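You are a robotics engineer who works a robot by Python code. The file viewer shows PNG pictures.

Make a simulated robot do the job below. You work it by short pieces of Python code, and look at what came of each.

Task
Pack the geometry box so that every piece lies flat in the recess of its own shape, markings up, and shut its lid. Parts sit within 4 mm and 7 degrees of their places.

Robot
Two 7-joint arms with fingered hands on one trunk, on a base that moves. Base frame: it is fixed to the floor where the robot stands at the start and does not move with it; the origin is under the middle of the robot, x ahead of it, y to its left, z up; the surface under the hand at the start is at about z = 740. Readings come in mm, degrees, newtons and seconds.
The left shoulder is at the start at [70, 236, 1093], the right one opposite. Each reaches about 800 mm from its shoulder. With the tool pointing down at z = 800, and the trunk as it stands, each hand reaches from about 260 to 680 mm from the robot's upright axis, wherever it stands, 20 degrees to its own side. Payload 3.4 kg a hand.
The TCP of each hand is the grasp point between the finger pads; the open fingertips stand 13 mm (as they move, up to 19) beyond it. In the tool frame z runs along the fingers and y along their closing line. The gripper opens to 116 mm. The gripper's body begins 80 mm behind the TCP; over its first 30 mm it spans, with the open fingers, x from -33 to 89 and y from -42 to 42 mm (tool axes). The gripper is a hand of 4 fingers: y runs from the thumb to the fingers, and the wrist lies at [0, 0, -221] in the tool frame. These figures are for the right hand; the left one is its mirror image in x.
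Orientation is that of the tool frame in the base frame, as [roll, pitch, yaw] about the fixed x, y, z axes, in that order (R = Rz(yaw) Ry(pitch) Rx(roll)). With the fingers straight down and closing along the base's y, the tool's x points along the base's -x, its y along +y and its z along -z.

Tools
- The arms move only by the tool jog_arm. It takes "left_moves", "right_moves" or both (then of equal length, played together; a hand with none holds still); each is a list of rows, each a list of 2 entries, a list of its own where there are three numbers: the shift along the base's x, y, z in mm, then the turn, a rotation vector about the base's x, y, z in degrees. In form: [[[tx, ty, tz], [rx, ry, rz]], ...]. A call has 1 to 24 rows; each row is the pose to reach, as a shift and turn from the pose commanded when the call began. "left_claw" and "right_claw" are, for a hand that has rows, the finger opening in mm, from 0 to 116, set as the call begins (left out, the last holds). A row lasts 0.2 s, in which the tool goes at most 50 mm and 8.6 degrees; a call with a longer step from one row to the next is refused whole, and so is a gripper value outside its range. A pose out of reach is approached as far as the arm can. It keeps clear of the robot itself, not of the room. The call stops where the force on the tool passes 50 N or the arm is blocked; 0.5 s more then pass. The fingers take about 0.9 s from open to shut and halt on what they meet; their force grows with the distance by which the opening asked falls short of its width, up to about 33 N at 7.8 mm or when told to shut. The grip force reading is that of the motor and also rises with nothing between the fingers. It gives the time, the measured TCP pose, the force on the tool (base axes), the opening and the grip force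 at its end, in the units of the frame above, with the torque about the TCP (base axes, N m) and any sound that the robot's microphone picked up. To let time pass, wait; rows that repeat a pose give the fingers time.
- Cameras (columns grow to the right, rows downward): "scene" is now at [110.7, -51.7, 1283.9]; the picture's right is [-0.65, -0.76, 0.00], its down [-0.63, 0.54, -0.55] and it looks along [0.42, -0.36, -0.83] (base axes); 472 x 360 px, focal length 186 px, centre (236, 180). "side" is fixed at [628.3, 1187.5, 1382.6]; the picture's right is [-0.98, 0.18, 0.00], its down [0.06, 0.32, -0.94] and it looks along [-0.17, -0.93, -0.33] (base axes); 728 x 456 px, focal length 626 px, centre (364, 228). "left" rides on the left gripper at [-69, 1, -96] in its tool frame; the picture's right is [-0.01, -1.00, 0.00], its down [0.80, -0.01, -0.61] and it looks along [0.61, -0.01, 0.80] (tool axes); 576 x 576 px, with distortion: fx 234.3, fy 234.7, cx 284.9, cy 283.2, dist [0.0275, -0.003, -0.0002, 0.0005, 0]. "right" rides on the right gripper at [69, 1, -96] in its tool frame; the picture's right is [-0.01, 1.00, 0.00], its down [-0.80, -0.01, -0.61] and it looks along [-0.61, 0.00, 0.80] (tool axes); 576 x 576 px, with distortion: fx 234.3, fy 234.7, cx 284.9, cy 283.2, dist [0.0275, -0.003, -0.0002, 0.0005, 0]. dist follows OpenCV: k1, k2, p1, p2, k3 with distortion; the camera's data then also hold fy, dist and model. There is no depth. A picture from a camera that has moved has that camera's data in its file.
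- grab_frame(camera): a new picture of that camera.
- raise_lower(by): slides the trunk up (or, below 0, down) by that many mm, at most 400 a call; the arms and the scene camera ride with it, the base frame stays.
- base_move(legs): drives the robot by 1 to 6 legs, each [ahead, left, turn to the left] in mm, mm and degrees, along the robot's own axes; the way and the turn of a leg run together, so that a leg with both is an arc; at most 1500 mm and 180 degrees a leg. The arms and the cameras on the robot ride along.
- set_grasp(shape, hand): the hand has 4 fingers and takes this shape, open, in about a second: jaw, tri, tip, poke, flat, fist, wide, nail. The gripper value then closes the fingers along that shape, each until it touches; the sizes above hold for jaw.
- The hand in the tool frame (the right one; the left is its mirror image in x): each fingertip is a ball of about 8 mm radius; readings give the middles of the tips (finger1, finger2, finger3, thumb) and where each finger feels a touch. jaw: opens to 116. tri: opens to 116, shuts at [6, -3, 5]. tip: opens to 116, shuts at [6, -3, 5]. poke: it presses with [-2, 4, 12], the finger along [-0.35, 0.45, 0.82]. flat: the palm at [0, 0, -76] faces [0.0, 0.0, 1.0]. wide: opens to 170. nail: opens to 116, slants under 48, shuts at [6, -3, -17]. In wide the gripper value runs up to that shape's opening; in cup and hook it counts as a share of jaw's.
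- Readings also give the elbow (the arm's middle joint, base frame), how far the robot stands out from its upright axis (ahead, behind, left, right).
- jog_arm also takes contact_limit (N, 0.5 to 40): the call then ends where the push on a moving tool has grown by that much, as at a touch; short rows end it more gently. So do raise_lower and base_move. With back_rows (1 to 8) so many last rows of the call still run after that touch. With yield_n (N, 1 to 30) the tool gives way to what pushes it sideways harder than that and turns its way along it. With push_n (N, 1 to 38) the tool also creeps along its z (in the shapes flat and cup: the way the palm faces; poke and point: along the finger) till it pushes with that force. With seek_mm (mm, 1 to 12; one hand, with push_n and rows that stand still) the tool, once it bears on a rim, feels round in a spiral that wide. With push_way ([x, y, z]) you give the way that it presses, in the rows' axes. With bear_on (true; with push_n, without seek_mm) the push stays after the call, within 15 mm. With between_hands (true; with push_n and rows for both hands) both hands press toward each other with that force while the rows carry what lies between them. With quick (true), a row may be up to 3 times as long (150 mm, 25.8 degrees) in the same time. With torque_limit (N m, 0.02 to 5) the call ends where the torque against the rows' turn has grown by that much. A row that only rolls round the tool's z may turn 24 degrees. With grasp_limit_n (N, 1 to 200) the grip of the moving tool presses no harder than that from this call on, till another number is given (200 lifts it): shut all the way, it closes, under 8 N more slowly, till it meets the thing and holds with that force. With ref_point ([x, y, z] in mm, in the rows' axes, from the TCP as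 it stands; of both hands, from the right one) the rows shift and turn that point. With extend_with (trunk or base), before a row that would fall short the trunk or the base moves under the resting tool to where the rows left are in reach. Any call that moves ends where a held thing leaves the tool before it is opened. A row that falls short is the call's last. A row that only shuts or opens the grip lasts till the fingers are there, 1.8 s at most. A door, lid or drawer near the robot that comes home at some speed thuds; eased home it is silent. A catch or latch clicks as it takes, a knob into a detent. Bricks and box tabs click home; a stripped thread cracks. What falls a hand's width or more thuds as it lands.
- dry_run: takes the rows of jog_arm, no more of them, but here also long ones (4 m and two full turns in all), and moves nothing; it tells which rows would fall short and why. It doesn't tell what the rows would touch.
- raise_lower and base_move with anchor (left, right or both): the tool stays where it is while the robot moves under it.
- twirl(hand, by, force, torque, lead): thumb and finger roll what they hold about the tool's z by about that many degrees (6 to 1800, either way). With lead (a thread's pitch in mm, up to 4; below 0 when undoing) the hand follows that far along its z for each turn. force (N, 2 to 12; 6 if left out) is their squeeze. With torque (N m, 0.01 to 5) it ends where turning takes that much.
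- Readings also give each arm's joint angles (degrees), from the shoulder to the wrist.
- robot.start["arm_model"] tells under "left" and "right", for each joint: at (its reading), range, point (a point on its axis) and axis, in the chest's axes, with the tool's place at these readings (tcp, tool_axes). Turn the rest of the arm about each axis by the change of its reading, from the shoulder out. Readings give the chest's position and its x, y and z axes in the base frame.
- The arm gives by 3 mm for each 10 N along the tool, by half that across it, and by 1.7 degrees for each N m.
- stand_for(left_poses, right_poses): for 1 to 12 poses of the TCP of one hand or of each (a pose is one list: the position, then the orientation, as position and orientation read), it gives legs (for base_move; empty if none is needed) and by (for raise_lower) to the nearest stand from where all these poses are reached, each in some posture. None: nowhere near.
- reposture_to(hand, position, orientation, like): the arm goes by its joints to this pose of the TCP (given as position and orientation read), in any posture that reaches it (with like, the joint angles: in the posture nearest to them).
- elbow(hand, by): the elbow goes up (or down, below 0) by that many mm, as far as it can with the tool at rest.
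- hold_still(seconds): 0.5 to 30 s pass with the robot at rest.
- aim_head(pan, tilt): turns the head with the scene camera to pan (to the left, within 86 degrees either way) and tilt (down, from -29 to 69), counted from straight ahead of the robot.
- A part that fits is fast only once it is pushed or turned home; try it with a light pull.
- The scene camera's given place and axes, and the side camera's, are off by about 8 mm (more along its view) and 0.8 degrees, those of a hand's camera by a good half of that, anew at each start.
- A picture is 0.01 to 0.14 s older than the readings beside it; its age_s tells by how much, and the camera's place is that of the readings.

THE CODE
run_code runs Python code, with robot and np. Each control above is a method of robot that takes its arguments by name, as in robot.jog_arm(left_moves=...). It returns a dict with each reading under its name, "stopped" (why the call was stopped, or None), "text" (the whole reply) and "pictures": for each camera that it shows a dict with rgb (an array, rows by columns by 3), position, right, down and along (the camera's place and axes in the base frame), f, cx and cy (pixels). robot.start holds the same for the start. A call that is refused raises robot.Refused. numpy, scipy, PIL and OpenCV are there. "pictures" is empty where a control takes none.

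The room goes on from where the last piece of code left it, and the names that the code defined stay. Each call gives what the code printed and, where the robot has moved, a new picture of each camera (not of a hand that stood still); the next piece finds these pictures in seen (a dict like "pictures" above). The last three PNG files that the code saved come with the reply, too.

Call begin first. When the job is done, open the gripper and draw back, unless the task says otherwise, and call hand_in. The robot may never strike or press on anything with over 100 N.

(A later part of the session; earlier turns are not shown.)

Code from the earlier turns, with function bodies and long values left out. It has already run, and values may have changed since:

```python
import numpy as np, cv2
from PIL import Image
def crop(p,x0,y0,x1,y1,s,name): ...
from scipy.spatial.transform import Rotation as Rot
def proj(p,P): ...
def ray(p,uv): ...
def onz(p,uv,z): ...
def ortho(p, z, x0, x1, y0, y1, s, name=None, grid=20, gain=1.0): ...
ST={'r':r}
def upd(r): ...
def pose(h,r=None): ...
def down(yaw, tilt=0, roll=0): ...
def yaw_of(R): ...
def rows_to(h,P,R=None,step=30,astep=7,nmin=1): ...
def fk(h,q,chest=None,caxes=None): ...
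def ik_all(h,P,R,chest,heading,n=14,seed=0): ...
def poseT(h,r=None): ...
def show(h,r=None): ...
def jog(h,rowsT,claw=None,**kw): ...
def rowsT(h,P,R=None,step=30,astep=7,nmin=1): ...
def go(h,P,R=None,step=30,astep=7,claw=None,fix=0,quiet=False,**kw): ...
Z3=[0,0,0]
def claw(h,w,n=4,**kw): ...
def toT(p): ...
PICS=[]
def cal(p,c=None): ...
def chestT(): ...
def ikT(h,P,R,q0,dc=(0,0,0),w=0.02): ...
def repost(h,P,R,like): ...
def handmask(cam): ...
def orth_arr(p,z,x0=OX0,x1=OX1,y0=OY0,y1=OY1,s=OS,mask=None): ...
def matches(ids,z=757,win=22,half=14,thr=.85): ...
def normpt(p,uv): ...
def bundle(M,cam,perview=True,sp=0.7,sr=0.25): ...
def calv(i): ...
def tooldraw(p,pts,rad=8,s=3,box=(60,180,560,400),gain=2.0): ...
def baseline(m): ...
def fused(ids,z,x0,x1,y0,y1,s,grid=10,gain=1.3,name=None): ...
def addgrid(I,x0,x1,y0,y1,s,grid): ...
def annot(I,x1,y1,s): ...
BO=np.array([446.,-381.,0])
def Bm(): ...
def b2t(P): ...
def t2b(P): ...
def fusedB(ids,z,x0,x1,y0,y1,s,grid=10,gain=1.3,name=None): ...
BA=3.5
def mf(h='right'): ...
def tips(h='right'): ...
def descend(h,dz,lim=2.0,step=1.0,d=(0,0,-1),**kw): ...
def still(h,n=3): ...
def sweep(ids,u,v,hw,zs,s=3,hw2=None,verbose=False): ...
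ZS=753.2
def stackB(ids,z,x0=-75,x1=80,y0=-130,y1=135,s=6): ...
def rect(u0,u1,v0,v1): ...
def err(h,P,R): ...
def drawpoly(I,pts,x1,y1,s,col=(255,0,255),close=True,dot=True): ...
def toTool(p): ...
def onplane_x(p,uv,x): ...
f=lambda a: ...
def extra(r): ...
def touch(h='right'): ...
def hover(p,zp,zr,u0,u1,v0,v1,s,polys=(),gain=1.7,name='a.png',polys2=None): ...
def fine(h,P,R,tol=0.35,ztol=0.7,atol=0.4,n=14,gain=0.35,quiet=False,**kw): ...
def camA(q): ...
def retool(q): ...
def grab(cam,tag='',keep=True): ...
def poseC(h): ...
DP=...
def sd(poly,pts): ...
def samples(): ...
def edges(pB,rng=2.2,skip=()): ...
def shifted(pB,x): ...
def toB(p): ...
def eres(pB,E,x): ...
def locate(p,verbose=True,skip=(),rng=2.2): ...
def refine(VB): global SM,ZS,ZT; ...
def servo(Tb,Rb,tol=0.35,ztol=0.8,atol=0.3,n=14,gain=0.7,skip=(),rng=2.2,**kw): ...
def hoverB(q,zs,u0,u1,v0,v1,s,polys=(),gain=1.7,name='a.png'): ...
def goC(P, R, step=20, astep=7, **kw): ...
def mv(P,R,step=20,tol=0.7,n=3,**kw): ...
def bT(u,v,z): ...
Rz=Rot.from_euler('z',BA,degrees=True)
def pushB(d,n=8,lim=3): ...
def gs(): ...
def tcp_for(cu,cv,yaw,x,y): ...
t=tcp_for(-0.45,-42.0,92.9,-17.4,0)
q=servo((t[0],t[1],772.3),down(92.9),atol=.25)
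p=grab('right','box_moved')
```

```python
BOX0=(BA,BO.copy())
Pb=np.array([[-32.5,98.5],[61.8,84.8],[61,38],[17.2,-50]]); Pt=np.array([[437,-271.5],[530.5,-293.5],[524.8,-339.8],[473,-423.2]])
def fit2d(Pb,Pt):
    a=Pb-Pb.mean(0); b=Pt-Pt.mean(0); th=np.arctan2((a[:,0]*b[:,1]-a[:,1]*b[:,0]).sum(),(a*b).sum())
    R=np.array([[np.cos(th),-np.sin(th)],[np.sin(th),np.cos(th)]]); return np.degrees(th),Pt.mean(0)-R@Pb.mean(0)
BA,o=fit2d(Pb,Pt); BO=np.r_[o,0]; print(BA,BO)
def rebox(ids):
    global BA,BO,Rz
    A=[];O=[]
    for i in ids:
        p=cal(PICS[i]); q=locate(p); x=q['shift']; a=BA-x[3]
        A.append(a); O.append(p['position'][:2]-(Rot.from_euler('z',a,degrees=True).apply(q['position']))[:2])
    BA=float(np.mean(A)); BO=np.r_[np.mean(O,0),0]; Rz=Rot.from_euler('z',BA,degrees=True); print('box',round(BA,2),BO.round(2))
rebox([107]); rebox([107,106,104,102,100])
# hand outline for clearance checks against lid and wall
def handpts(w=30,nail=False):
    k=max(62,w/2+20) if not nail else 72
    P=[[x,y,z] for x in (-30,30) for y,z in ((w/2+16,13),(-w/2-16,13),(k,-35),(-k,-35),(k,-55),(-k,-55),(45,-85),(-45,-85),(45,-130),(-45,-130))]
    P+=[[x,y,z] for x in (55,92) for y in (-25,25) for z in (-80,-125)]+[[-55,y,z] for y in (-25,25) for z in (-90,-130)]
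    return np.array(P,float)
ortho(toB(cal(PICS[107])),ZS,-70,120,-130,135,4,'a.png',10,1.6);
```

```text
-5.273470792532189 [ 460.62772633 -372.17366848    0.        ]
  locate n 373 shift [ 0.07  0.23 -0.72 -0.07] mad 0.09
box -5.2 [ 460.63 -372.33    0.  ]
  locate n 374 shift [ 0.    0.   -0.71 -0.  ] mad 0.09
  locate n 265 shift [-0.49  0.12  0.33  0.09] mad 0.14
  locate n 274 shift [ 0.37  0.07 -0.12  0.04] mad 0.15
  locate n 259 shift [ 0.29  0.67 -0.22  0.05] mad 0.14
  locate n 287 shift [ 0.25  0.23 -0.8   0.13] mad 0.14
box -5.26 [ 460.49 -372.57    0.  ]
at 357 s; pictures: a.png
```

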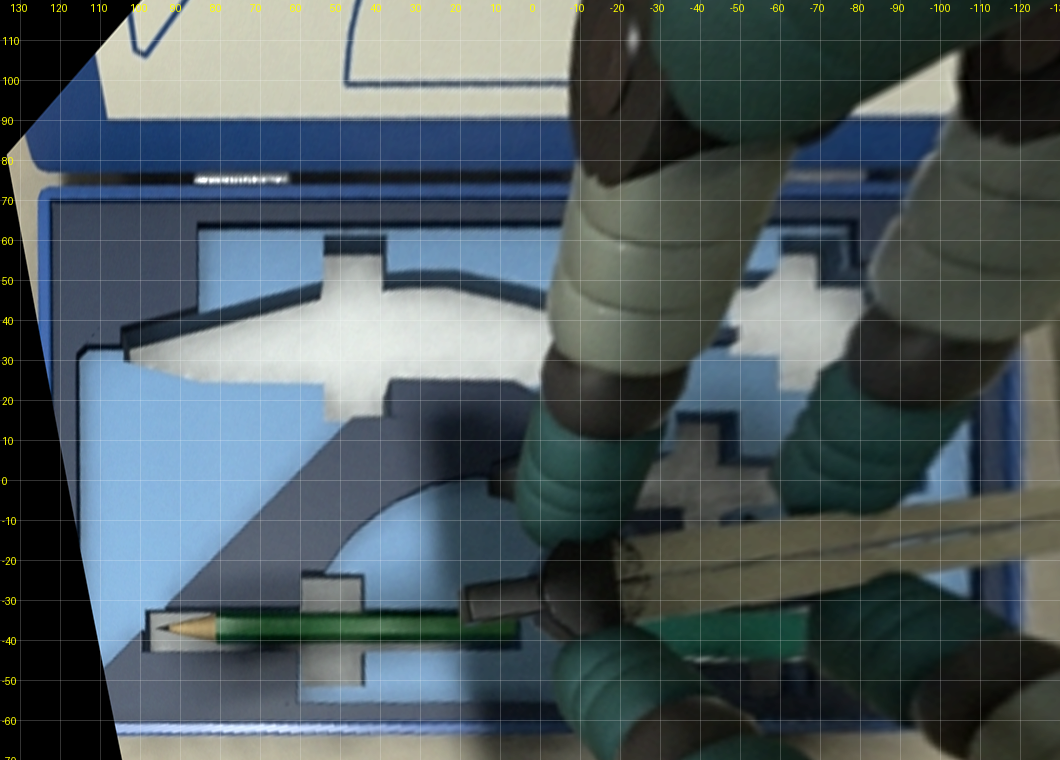

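```python
t=tcp_for(-0.45,-42.0,93.3,-17.2,0)
mv(bT(t[0],t[1],790),down(93.3+BA),n=0,step=15)
mv(bT(t[0],t[1],774),down(93.3+BA),n=0,step=8)
q=servo((t[0],t[1],772.5),down(93.3),atol=.25); gs()
hoverB(q,[q['tcp'][2]-0.6,ZS],-17,17,-105,20,10,[DP['divider']],gain=2)
```

```text
at [ 455.5 -396.7  789.9] yaw 88.3 F [ 0.6  -0.37 -0.1 ] w 7.0 q [ 38  86 -57  91  87 -71   6] ev -390 ['right_touch: [[18.8, 9.4, 5.0], [-18.2, 4.9, 5.5], [-18.9, -5.3, 5.5], [19.9, -4.8, 4.7]]']
at [ 459.5 -396.6  773.2] yaw 87.9 F [ 0.73  0.38 -0.4 ] w 7.0 q [ 37  85 -58  90  85 -69   7] ev -390 ['right_touch: [[19.0, 9.0, 4.9], [-18.5, 4.4, 5.2], [-19.2, -4.5, 4.7], [19.3, -5.5, 5.2]]']
  servo 14 [[0.4, -0.8, -1.1, -0.1], [0.4, -0.2, -0.2, -0.2], [-0.6, 0.2, -0.3, 0.4], [-0.5, 0.4, -0.4, -0.1], [-0.4, 0.4, -0.4, -0.1]] shift [ 0.86 -0.1   0.62  0.01]
w 7.0 gf 6.3 F [ 0.07  0.17 -0.04] ['right_touch: [[19.6, 8.5, 5.0], [-17.5, 5.1, 4.1], [-18.7, -5.9, 4.8], [20.1, -5.2, 5.0]]'] [[18.6, 15.2, 5.0], [-19.3, 11.2, 5.9], [-19.0, -11.2, 4.9], [19.5, -10.7, 4.8]]
at 370 s; pictures: scene, right, side, a.png
```

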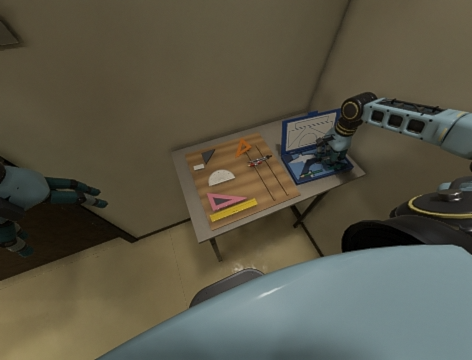

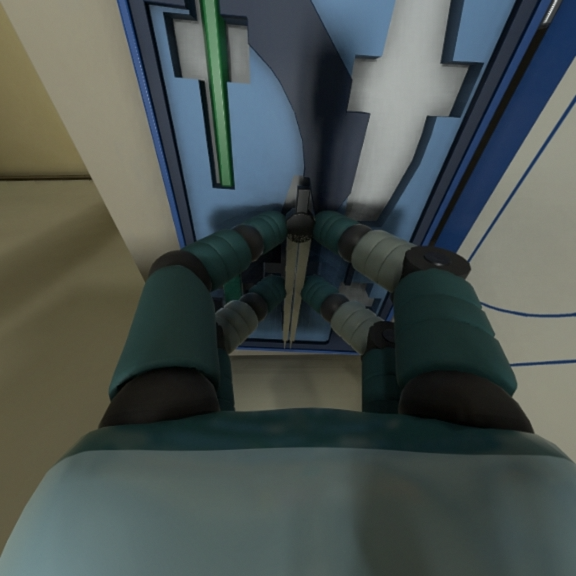

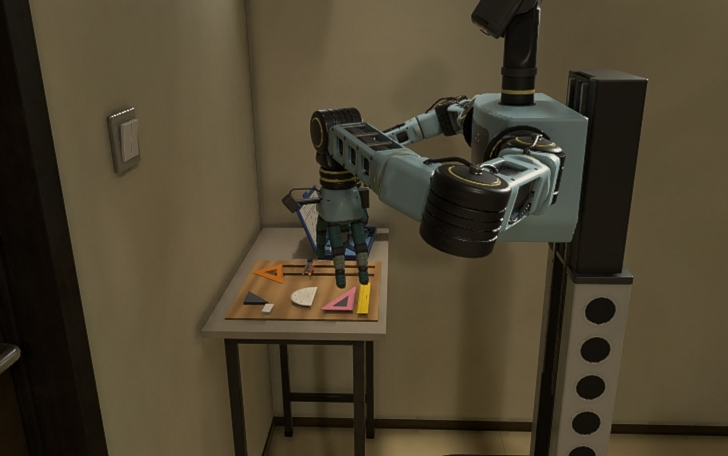

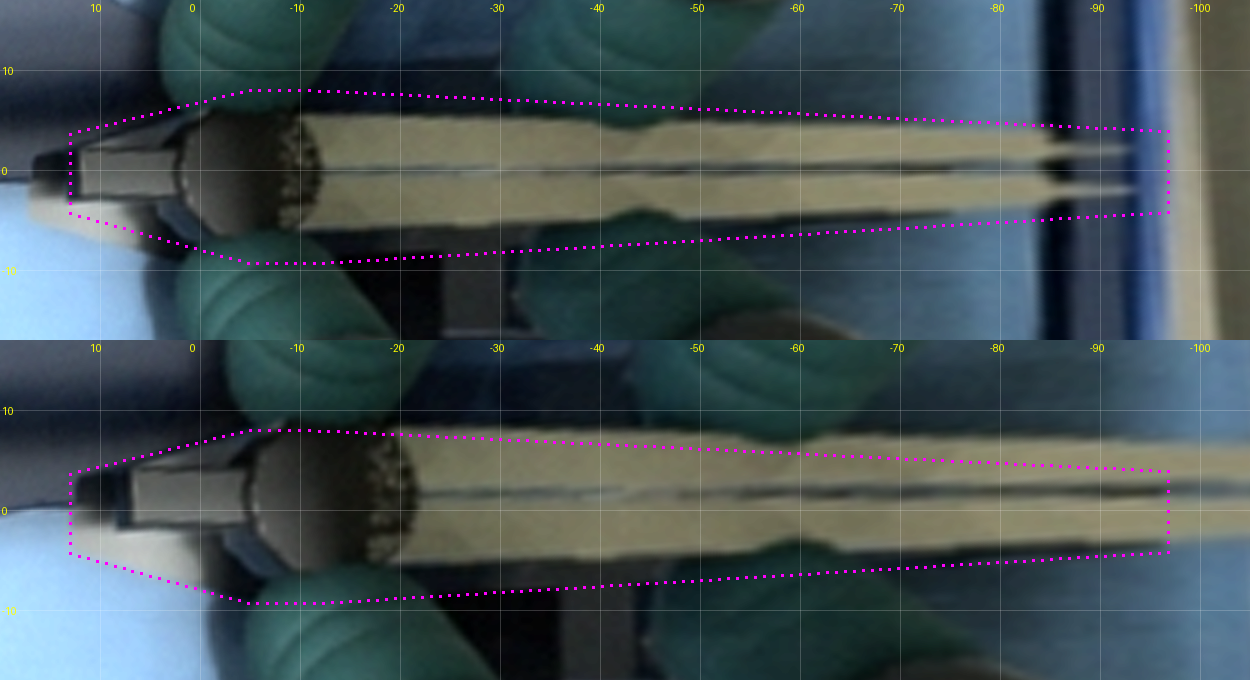

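```python
def check(views,z,u0,u1,v0,v1,s,polys,gain=1.7,w=60):
    out=[]
    for P,yw in views:
        mv(bT(*P),down(yw+BA),n=0,claw=w); q=locate(grab('right','after'))
        I=ortho(q,z,u0,u1,v0,v1,s,None,10,gain)
        for pl in polys: drawpoly(I,pl,u1,v1,s)
        out.append(np.array(I))
    Image.fromarray(np.vstack(out)).save('a.png')
r=claw('right',24,4); gs()
r=jog('right',[[[0,0,z],Z3] for z in (8,20,35)],None)
check([((-10,-15,815),90),((-20,-75,820),95)],752.7,-17,17,-105,20,10,[DP['divider']])
```

```text
w 23.5 gf 0.2 F [-0.04 -0.19 -0.31] [] [[18.5, 19.6, 5.1], [-18.6, 20.2, 5.4], [-18.8, -19.7, 5.6], [19.3, -19.8, 4.5]]
at [ 450.3 -388.1  813. ] yaw 84.6 F [0.2  0.46 0.4 ] w 60.0 q [ 38  90 -56  96  88 -72  12] ev -394 []
  locate n 526 shift [-0.6  -0.03  0.66 -0.05] mad 0.13
at [ 433.5 -442.7  821.5] yaw 89.6 F [-0.44 -0.72 -0.5 ] w 60.2 q [ 37  94 -56  90  94 -70  -3] ev -397 []
  locate n 433 shift [-1.55  0.14 -1.2  -0.01] mad 0.12
at 375 s; pictures: scene, right, side, a.png
```

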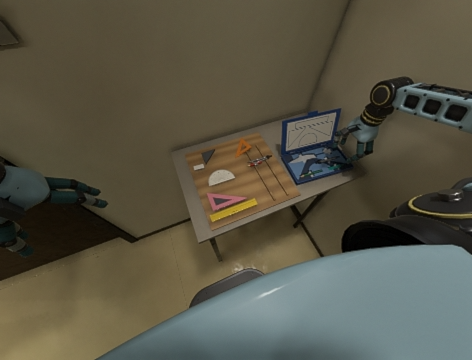

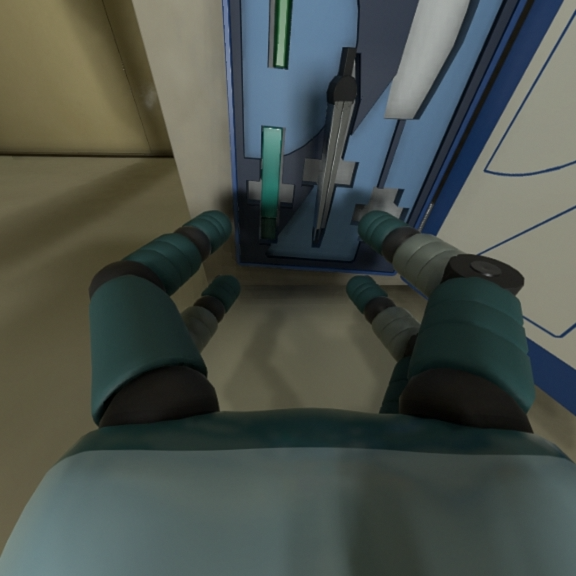

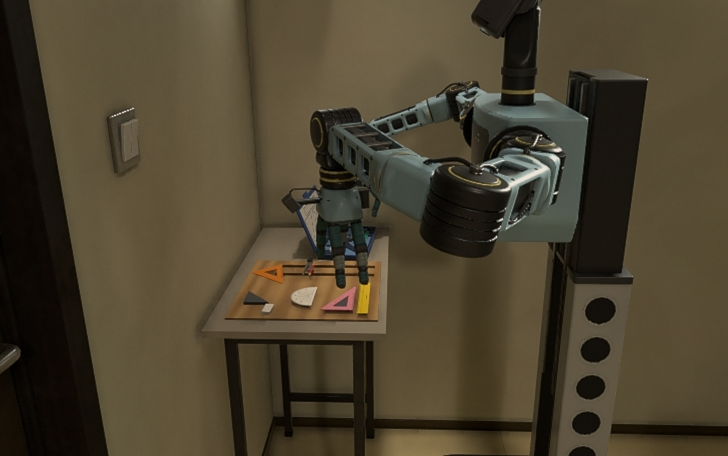

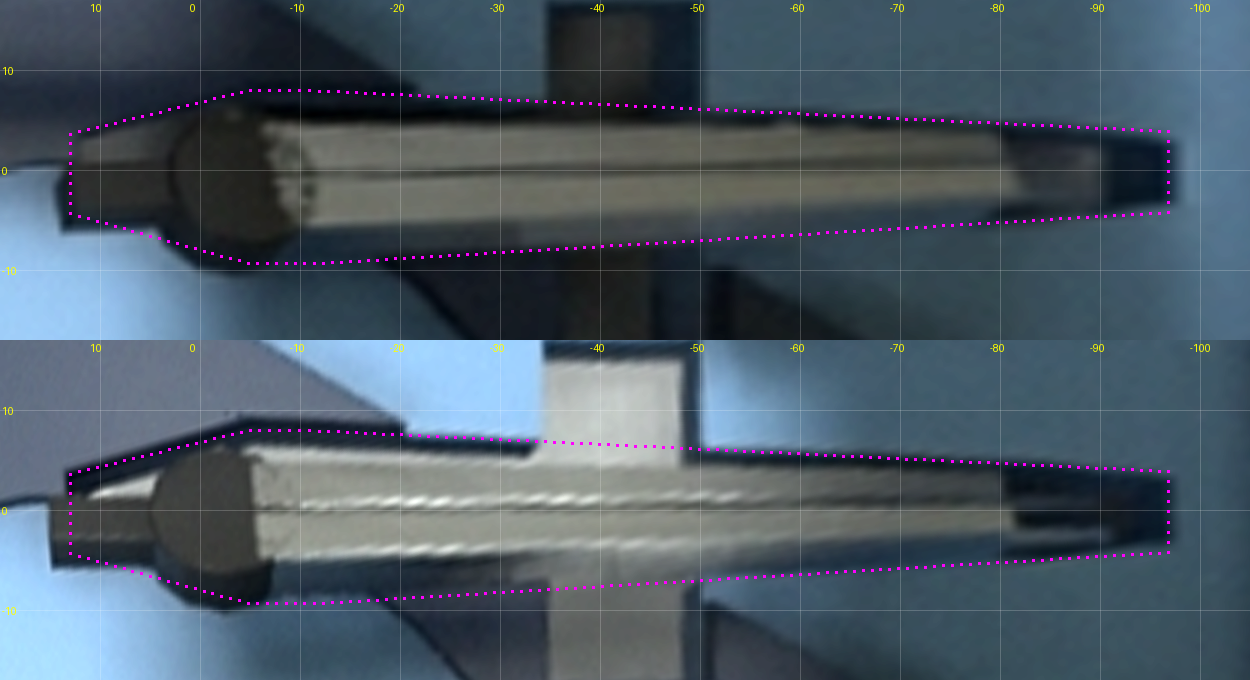

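```python
mv(bT(-40,40,850),down(90+BA),n=0)
r=upd(robot.set_grasp(shape='poke',hand='right')); extra(r); print(tips().tolist(),r['right_gripper_width'])
p=grab('right','poke'); tooldraw(p,tips(),gain=1.5,s=2).save('a.png')
```

```text
at [ 423.2 -330.   849.4] yaw 84.7 F [-0.22  0.05  0.1 ] w 60.2 q [ 38  97 -53 114  88 -74  25] ev -397 []
[[18.9, 11.7, -16.9], [-19.1, 11.6, -18.8], [-19.0, -12.4, -16.3], [3.6, 4.0, 6.2]] 0.1
at 378 s; pictures: scene, right, side, a.png
```

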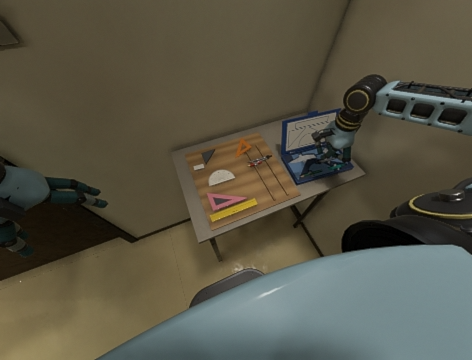

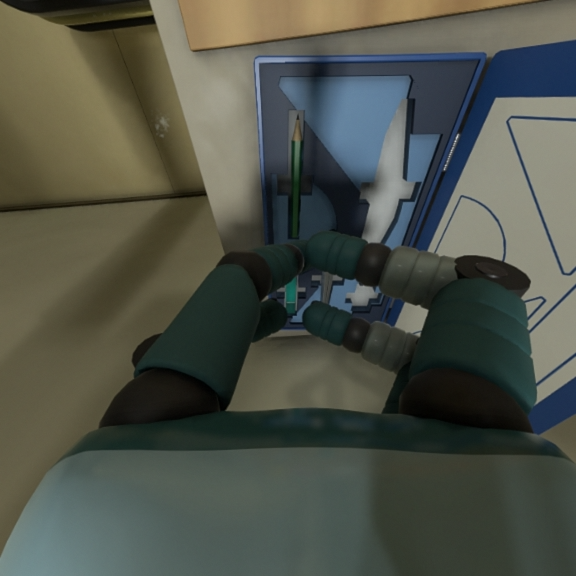

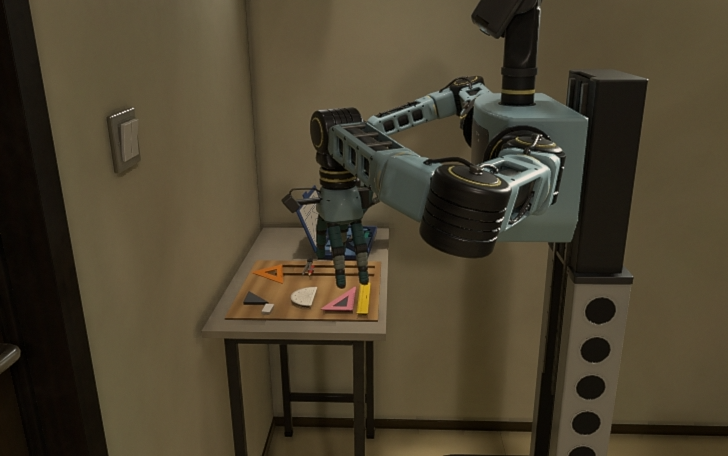

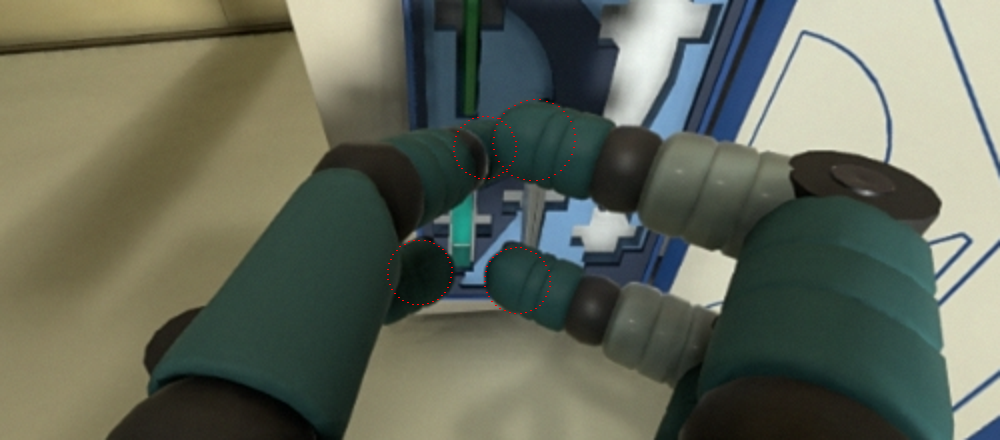

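```python
still('right',4); print(tips().tolist()); TH=tips()[3].copy()
def poke_tcp(u,v,yaw): return tcp_for(u,v,yaw,TH[0],TH[1])
t=poke_tcp(-6,26,90)
mv(bT(t[0],t[1],790),down(90+BA),n=0,step=15)
mv(bT(t[0],t[1],774),down(90+BA),n=0,step=6,contact_limit=2.5)
q=servo((t[0],t[1],770.8),down(90),tol=.7,ztol=.6,atol=1,n=7,contact_limit=2.5); gs()
pushB((0.5,-9,0),9,2.5)
q=locate(grab('right','push')); print((q['tcp']+q['R'].apply(TH)).round(1))
r=jog('right',[[[0,0,z],Z3] for z in (8,20,35)],None)
check([((-20,-75,820),95),((-50,-35,815),90)],752.7,-17,17,-105,20,10,[DP['divider']],w=None)
```

```text
[[19.5, 13.3, -20.4], [-18.9, 12.3, -21.1], [-19.2, -12.8, -21.5], [1.3, 0.8, 6.8]]
at [ 456.2 -348.6  790. ] yaw 84.9 F [ 0.68 -0.25  0.5 ] w 0.1 q [ 35  86 -54 100  83 -72  20] ev -394 []
at [ 456.3 -346.   774.8] yaw 84.7 F [ 0.15  0.24 -0.4 ] w 0.1 q [ 34  84 -55  99  82 -70  20] ev -391 []
  servo 3 [[0.3, -1.2, -3.8, 0.0], [0.4, -1.3, -1.9, 0.0], [-0.2, 0.1, 0.0, 0.0]] shift [-0.77 -0.13  0.69 -0.1 ]
w 0.1 gf 0.0 F [ 0.08 -0.12  0.11] [] [[19.5, 13.3, -20.4], [-18.9, 12.3, -21.1], [-19.2, -12.8, -21.5], [1.3, 0.8, 6.8]]
push F [-0.22  0.05  0.  ] []
  locate n 284 shift [-0.63  0.11 -0.68  0.03] mad 0.12
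[ -5.7  16.7 764.1]
at [ 431.7 -446.   818.8] yaw 89.7 F [-0.19 -0.05  0.1 ] w 0.1 q [ 34  94 -54  89  94 -70  -4] ev -394 []
  locate n 358 shift [-0.91  1.83  0.21 -0.08] mad 0.11
at [ 407.5 -400.5  816.4] yaw 84.7 F [-0.87  0.2   0.2 ] w 0.1 q [ 32 101 -57 103  94 -64  10] ev -394 []
  locate n 436 shift [ 0.5  -1.19  0.29  0.04] mad 0.09
at 390 s; pictures: scene, right, side, a.png
```

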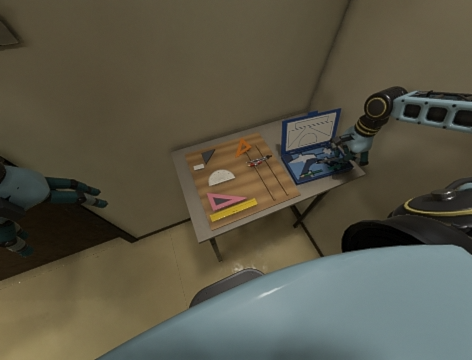

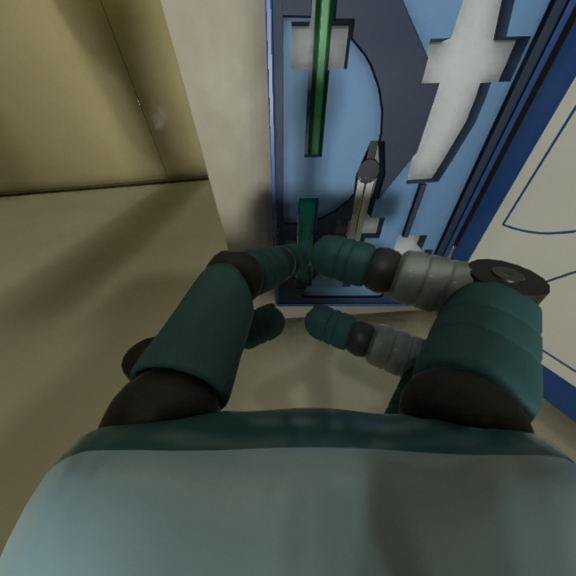

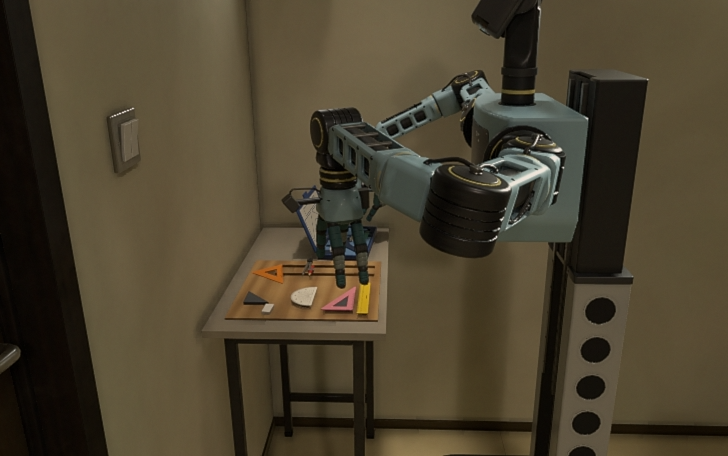

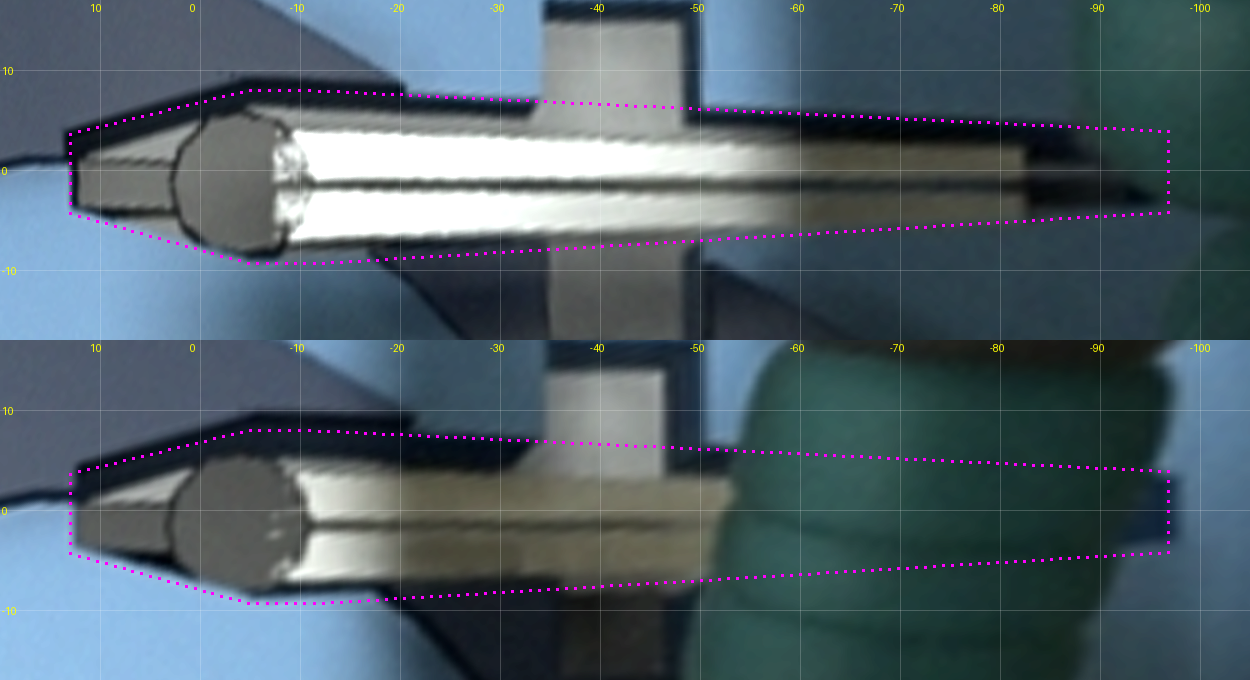

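```python
def tri(obs):
    A=np.zeros((3,3)); b=np.zeros(3)
    for p,uv in obs:
        d=ray(p,uv)[0]; M=np.eye(3)-np.outer(d,d); A+=M; b+=M@p['position']
    X=np.linalg.solve(A,b); return X,[round(float(np.linalg.norm(np.cross(X-p['position'],ray(p,uv)[0]))),1) for p,uv in obs]
mv(bT(-40,20,880),down(90+BA),n=0)
r=upd(robot.set_grasp(shape='jaw',hand='right')); claw('right',100,3)
mv(bT(-60,20,900),down(180+BA),n=0); L1=locate(grab('right','lid'))
mv(bT(-30,20,990),down(180+BA),n=0); L2=locate(grab('right','lid'))
Image.fromarray(np.hstack([L1['rgb'][150:430,80:500],L2['rgb'][150:430,80:500]])).resize((1680,560),Image.BICUBIC).save('a.png')
```

```text
at [ 422.1 -349.1  880.5] yaw 84.9 F [-0.8  -0.09  0.8 ] w 0.1 q [ 36 101 -48 112  94 -77  20] ev -394 []
at [ 402.8 -347.8  899. ] yaw 174.7 F [0.56 0.65 0.1 ] w 100.8 q [ 40 107 -51 116  98 -76 -71] ev -390 []
  locate n 632 shift [-0.88  0.32 -0.2  -0.05] mad 0.13
at [ 429.1 -350.1  988.7] yaw 174.5 F [ 0.55 -1.   -0.1 ] w 100.8 q [ 44  99 -35 108  99 -97 -71] ev -397 []
  locate n 666 shift [ 0.08 -0.16 -0.19  0.02] mad 0.17
at 398 s; pictures: scene, right, side, a.png
```

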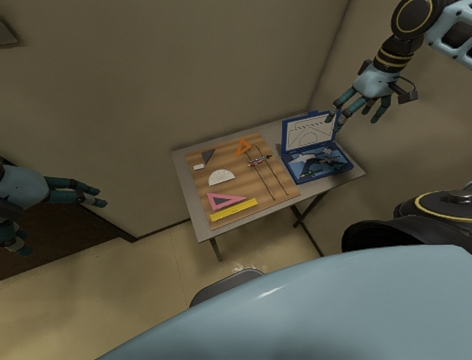

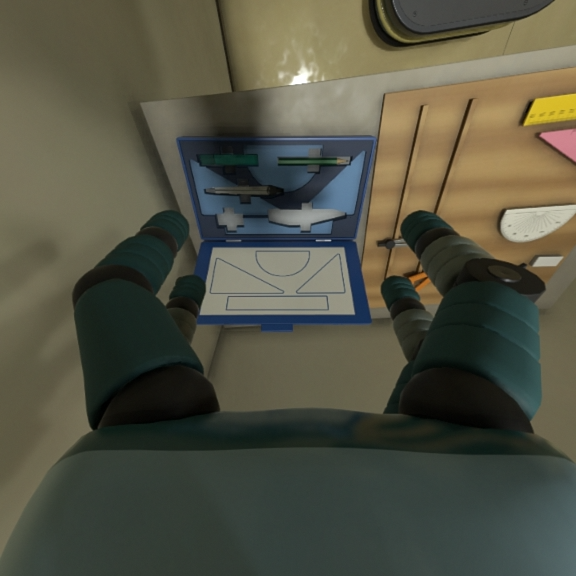

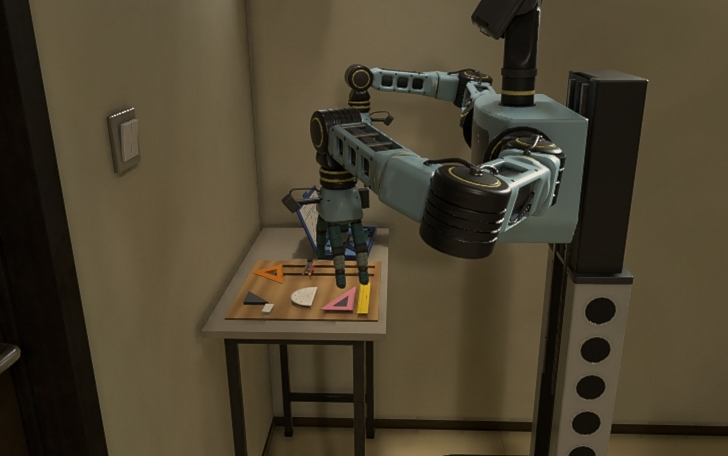

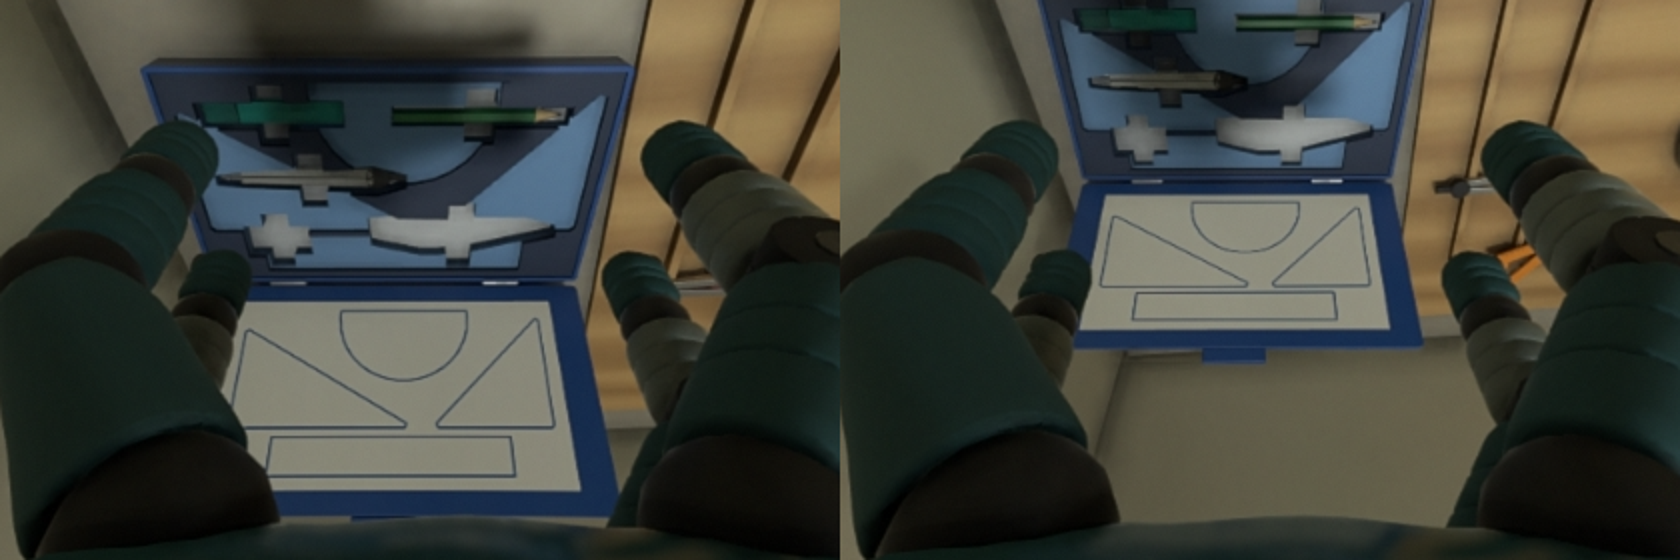

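```python
f1=lambda x,y:[(x+.5)/2-.5+80,(y+.5)/2-.5+150]; f2=lambda x,y:f1(x-840,y)
for nm,a,b in [('sheet low',(549,301),(1368,194)),('sheet top',(580,490),(1389,329)),('ruler c1',(511,437),(1334,293)),('ruler c2',(515,476),(1337,320)),('ruler c3',(271,436),(1136,293)),('prot',(467,311),(1299,203)),('hinge',(500,283),(1327,181))]:
    X,e=tri([(L1,f1(*a)),(L2,f2(*b))]); print(nm,X.round(1),e)
```

```text
sheet low [ 75.4 104.1 772.6] [0.2, 0.2]
sheet top [117.7 104.1 873. ] [0.1, 0.1]
ruler c1 [108.6  71.2 848.4] [0.1, 0.1]
ruler c2 [116.   71.3 866.7] [0.1, 0.1]
ruler c3 [109.7 -62.6 847.3] [0.0, 0.0]
prot [ 81.3  51.8 775.8] [0.0, 0.0]
hinge [ 71.2  74.2 759.7] [0.1, 0.1]
at 398 s; pictures: none, as the robot has not moved
```

```python
pd=cal([q for q in PICS if q['tag']=='div_hand'][0])
print('jaw w7',onplane_x(pd,[[436,258],[468,266]],29),onplane_x(pd,[[330,230],[352,240],[428,280],[455,400]],19),onplane_x(pd,[[186,280],[165,400]],19))
I=tooldraw(pd,[[19,15,5],[19,42,-40],[19,-42,-40],[19,32,-80]],rad=10,box=(80,190,560,430),gain=2.2); I.save('a.png')
crop(grab('scene'),320,20,440,150,6,'b.png')
```

```text
jaw w7 [[ 29.   39.8 -39.2]
 [ 29.   46.4 -43.5]] [[ 19.   15.9   1. ]
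 [ 19.   23.8  -8.7]
 [ 19.   42.4 -36.7]
 [ 19.   28.9 -75.9]] [[ 19.  -37.2 -37.2]
 [ 19.  -28.2 -76.3]]
at 398 s; pictures: a.png, b.png
```

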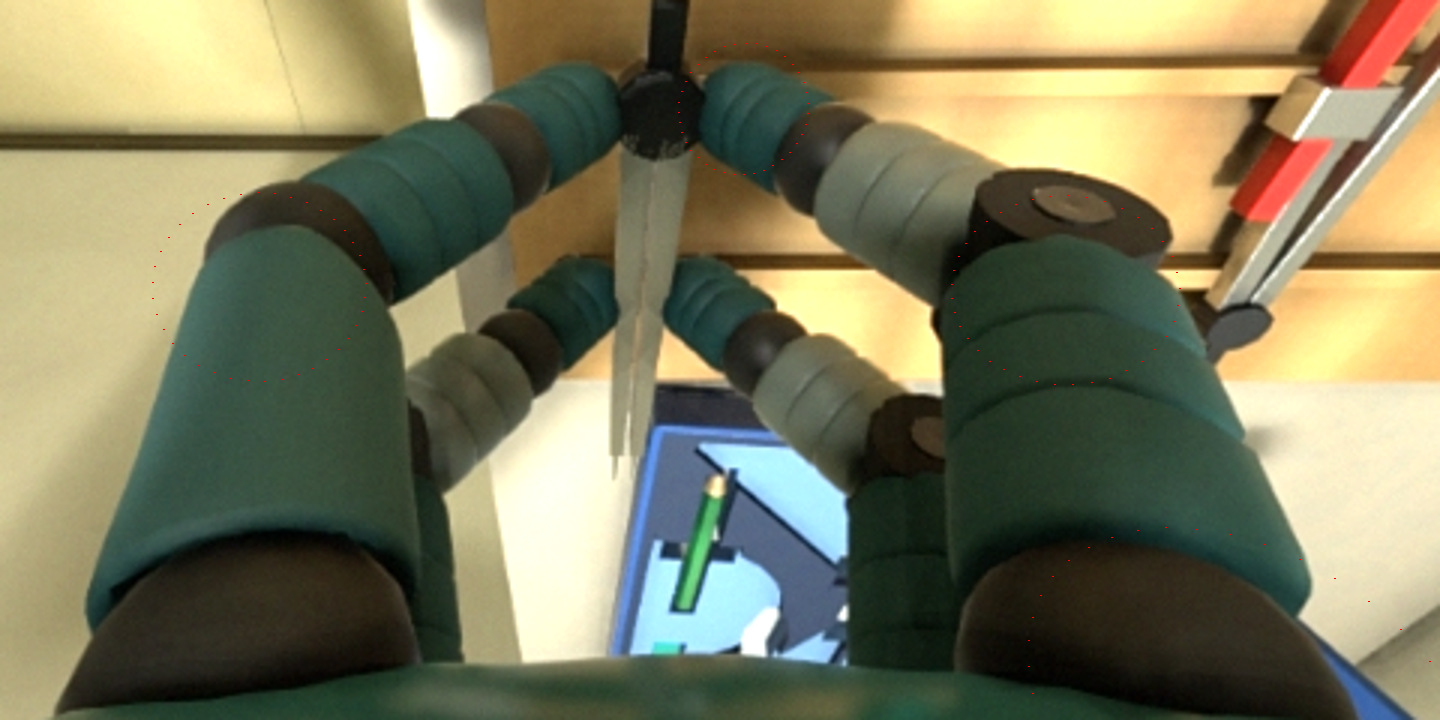

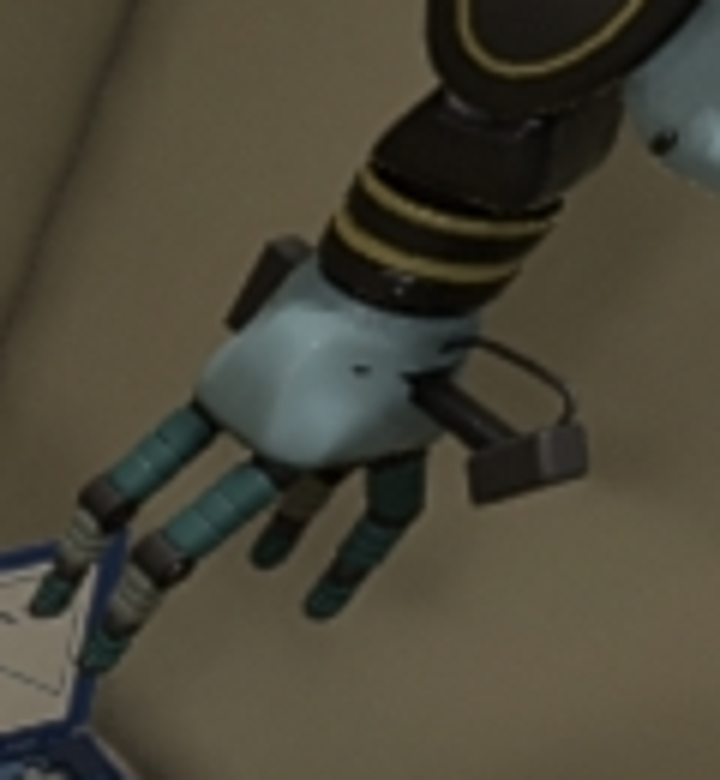

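```python
def hand_spheres(w,shape):
    S_=[]; ty=w/2+8
    if shape=='nail' and w<70: ky,kz,tz=50+.25*w,-52,-17.5
    elif shape=='poke': ky,kz,tz,ty=53,-52,-20,13
    else: ky,kz,tz=33+.5*min(ty,30)+.45*max(ty-30,0),-37,5
    for x in (-19,19):
        for s in (-1,1):
            for t in (0,.33,.66,1): S_.append([x,s*(ty+(ky-ty)*t),tz+(kz-tz)*t,8+2*t])
            S_.append([x,s*(ky+30)/2,(kz-78)/2,11])
            for z in (-90,-110): S_.append([x,s*28,z,15])
    S_+=[[0,0,z,45] for z in (-140,-180,-221)]+[[73,y,-100,19] for y in (-8,8)]+[[45,0,-110,14],[-35,0,-135,22]]
    return np.array(S_,float)
LA=np.radians(22.8)
def clearance(P,R,w=None):
    r=ST['r']; H=hand_spheres(max(r['right_gripper_width'],w or 0),r['right_shape']); X=np.array(P)+R.apply(H[:,:3]); B=t2b(X)-[71,0,760]
    s=B[:,0]*np.sin(LA)+B[:,2]*np.cos(LA); n=B[:,0]*np.cos(LA)-B[:,2]*np.sin(LA)
    d=np.sqrt(np.maximum(np.maximum(-s,s-146),0)**2+np.maximum(np.maximum(-n,n-8),0)**2+np.maximum(np.maximum(-120-B[:,1],B[:,1]-127),0)**2)-H[:,3]
    return d.min(),(X[:,1]+530-H[:,3]).min(),(740-X[:,0]-H[:,3]).min()
_goC=goC; LIDCHECK=[True]
def goC(P,R,step=20,astep=7,margin=3,**kw):
    p0,R0=poseT('right'); rv=(R*R0.inv()).as_rotvec()
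    c=np.array([clearance(p0+(np.array(P)-p0)*t,Rot.from_rotvec(rv*t)*R0,kw.get('claw')) for t in np.linspace(0,1,21)])
    if not LIDCHECK[0]: c[:,0]=99
    if c[1:].min()<min(margin,c[0].min()-1): raise Exception('clearance lid/right wall/front wall %s'%c.min(0).round(1))
    return _goC(P,R,step,astep,**kw)
def settle(P,R,tol=.6,n=6,**kw):
    L=[]
    for i in range(n):
        p0,R0=poseC('right'); d=np.array(P,float)-p0; a=(R*R0.inv()).as_rotvec(degrees=True); L.append(d.round(1).tolist())
        if abs(d).max()<tol and abs(a).max()<.5 or i==n-1: break
        r=jog('right',[[np.where(abs(d)<tol*.6,0,d*.45),np.where(abs(a)<.35,0,a*.6)]]*4,None,**kw)
        if r['stopped']: break
    print('  settle',L)
mv((440,-250,940),down(150),n=0,claw=40)
mv((500,-170,860),down(97),n=0)
YC=96.3
print(clearance((553,-184.7,762),down(YC),40))
mv((553,-184.7,790),down(YC),n=1)
p=grab('right','cmp_pre'); I=ortho(p,759.5,525,580,-230,-100,9,None,10,1.4)
for x in (19,-19):
    c=p['tcp']+p['R'].apply([x,0,0]); drawpoly(I,[c[:2]+p['R'].apply([0,y,0])[:2] for y in (-20,20)],580,-100,9,close=False)
I.save('a.png')
```

```text
at [ 445.2 -250.4  941.3] yaw 149.8 F [-0.26  0.66  0.3 ] w 38.7 q [ 41  85 -34 120  90 -98 -26] ev -391 []
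at [ 496.5 -168.2  858.2] yaw 97.1 F [1.09 0.16 0.1 ] w 39.9 q [  44   60  -45  111   71 -100   34] ev -346 []
(np.float64(33.016767326307594), np.float64(288.51136655906873), np.float64(128.19888318287667))
at [ 552.5 -185.1  790.5] yaw 96.1 F [-0.09  0.25 -0.03] w 39.9 q [ 44  50 -50  91  63 -92  24] ev -316 []
at 405 s; pictures: scene, right, side, a.png
```

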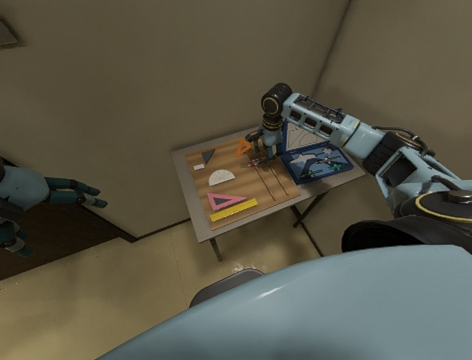

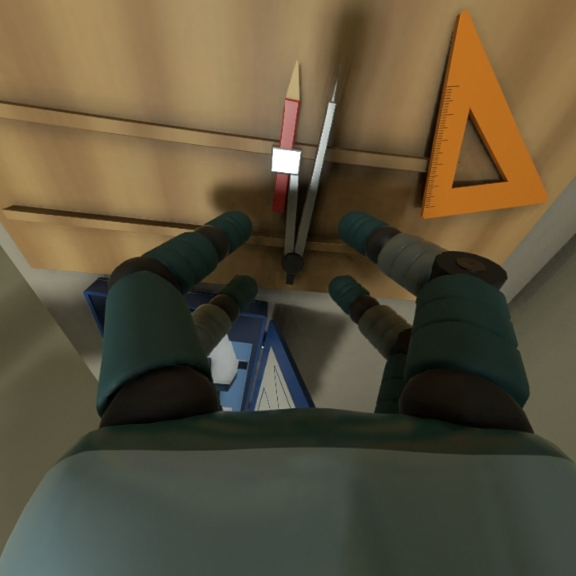

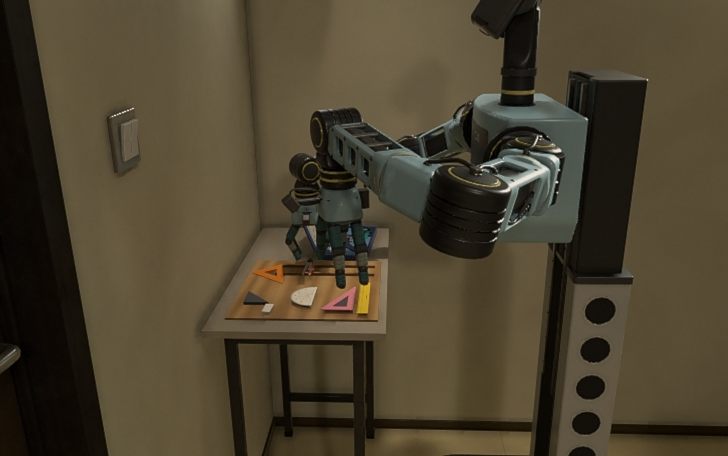

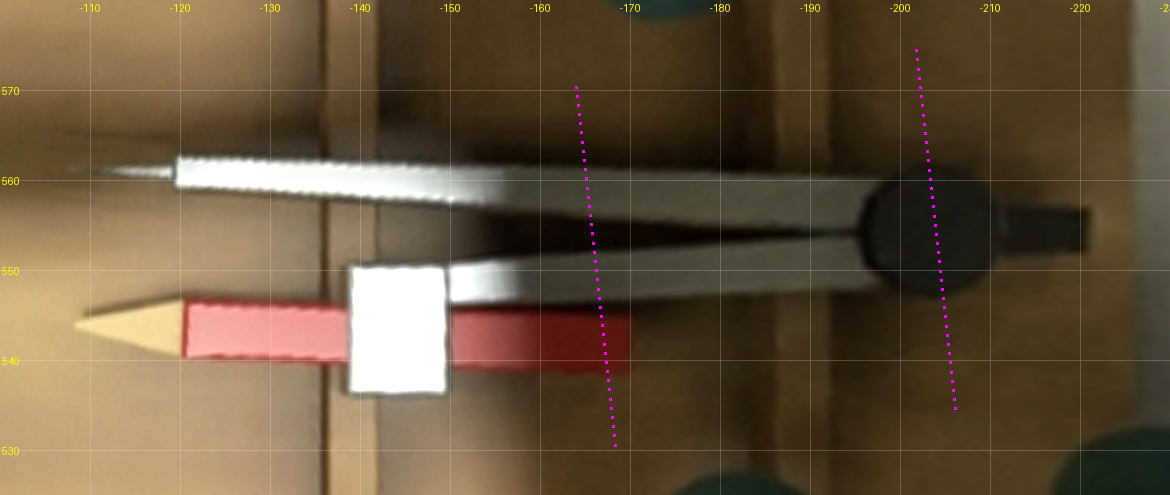

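```python
YC=93.7; P=np.array([552.3,-184.6,762.4])
mv(P+[0,0,9],down(YC),n=0,step=8,claw=34); settle(P+[0,0,9],down(YC),n=3)
goC(P+[0,0,1],down(YC),step=3,contact_limit=2.5); settle(P,down(YC)); gs()
r=claw('right',0,1,grasp_limit_n=6); gs()
r=jog('right',[[[0,0,z],Z3] for z in (3,8,16,26,36)]); gs()
p=grab('right','cmp_hand')
ortho(toTool(p),-3,-25,25,-45,85,10,'a.png',10,1.5);
```

```text
at [ 553.3 -185.6  771.1] yaw 93.8 F [-0.1  -0.44  0.1 ] w 33.4 q [ 43  50 -50  90  61 -90  26] ev -314 []
  settle [[-1.0, 1.0, 0.3], [-1.0, 0.6, -0.1], [0.4, -0.4, 0.4]]
  settle [[-0.7, 1.1, -0.8], [-0.6, 0.8, -0.4], [-1.0, 0.3, 0.0], [-1.0, 0.3, 0.0], [-0.4, -0.1, -1.2], [0.3, 1.2, -0.2]]
w 33.4 gf 0.1 F [ 0.07 -0.15  0.05] [] [[19.6, 25.0, 5.2], [-18.8, 24.7, 3.9], [-19.0, -24.5, 5.8], [17.7, -25.1, 4.5]]
w 19.2 gf 4.7 F [-0.04  0.08  0.09] ['right_touch: [[18.4, 11.6, 4.1], [-18.3, 8.3, 4.4], [-17.8, -6.9, 3.4], [18.3, -12.0, 4.3]]'] [[18.1, 17.5, 4.3], [-18.8, 13.8, 4.9], [-19.0, -12.2, 4.0], [17.9, -17.6, 4.4]]
w 18.0 gf 4.7 F [-0.29 -0.07 -0.7 ] ['right_touch: [[19.0, 10.7, 5.7], [-17.7, 7.7, 4.5], [-16.7, -6.2, 4.2], [17.8, -12.4, 4.4]]'] [[19.3, 17.3, 4.9], [-19.6, 14.1, 4.4], [-19.0, -12.2, 4.0], [17.9, -17.6, 4.4]]
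at 417 s; pictures: scene, right, side, a.png
```

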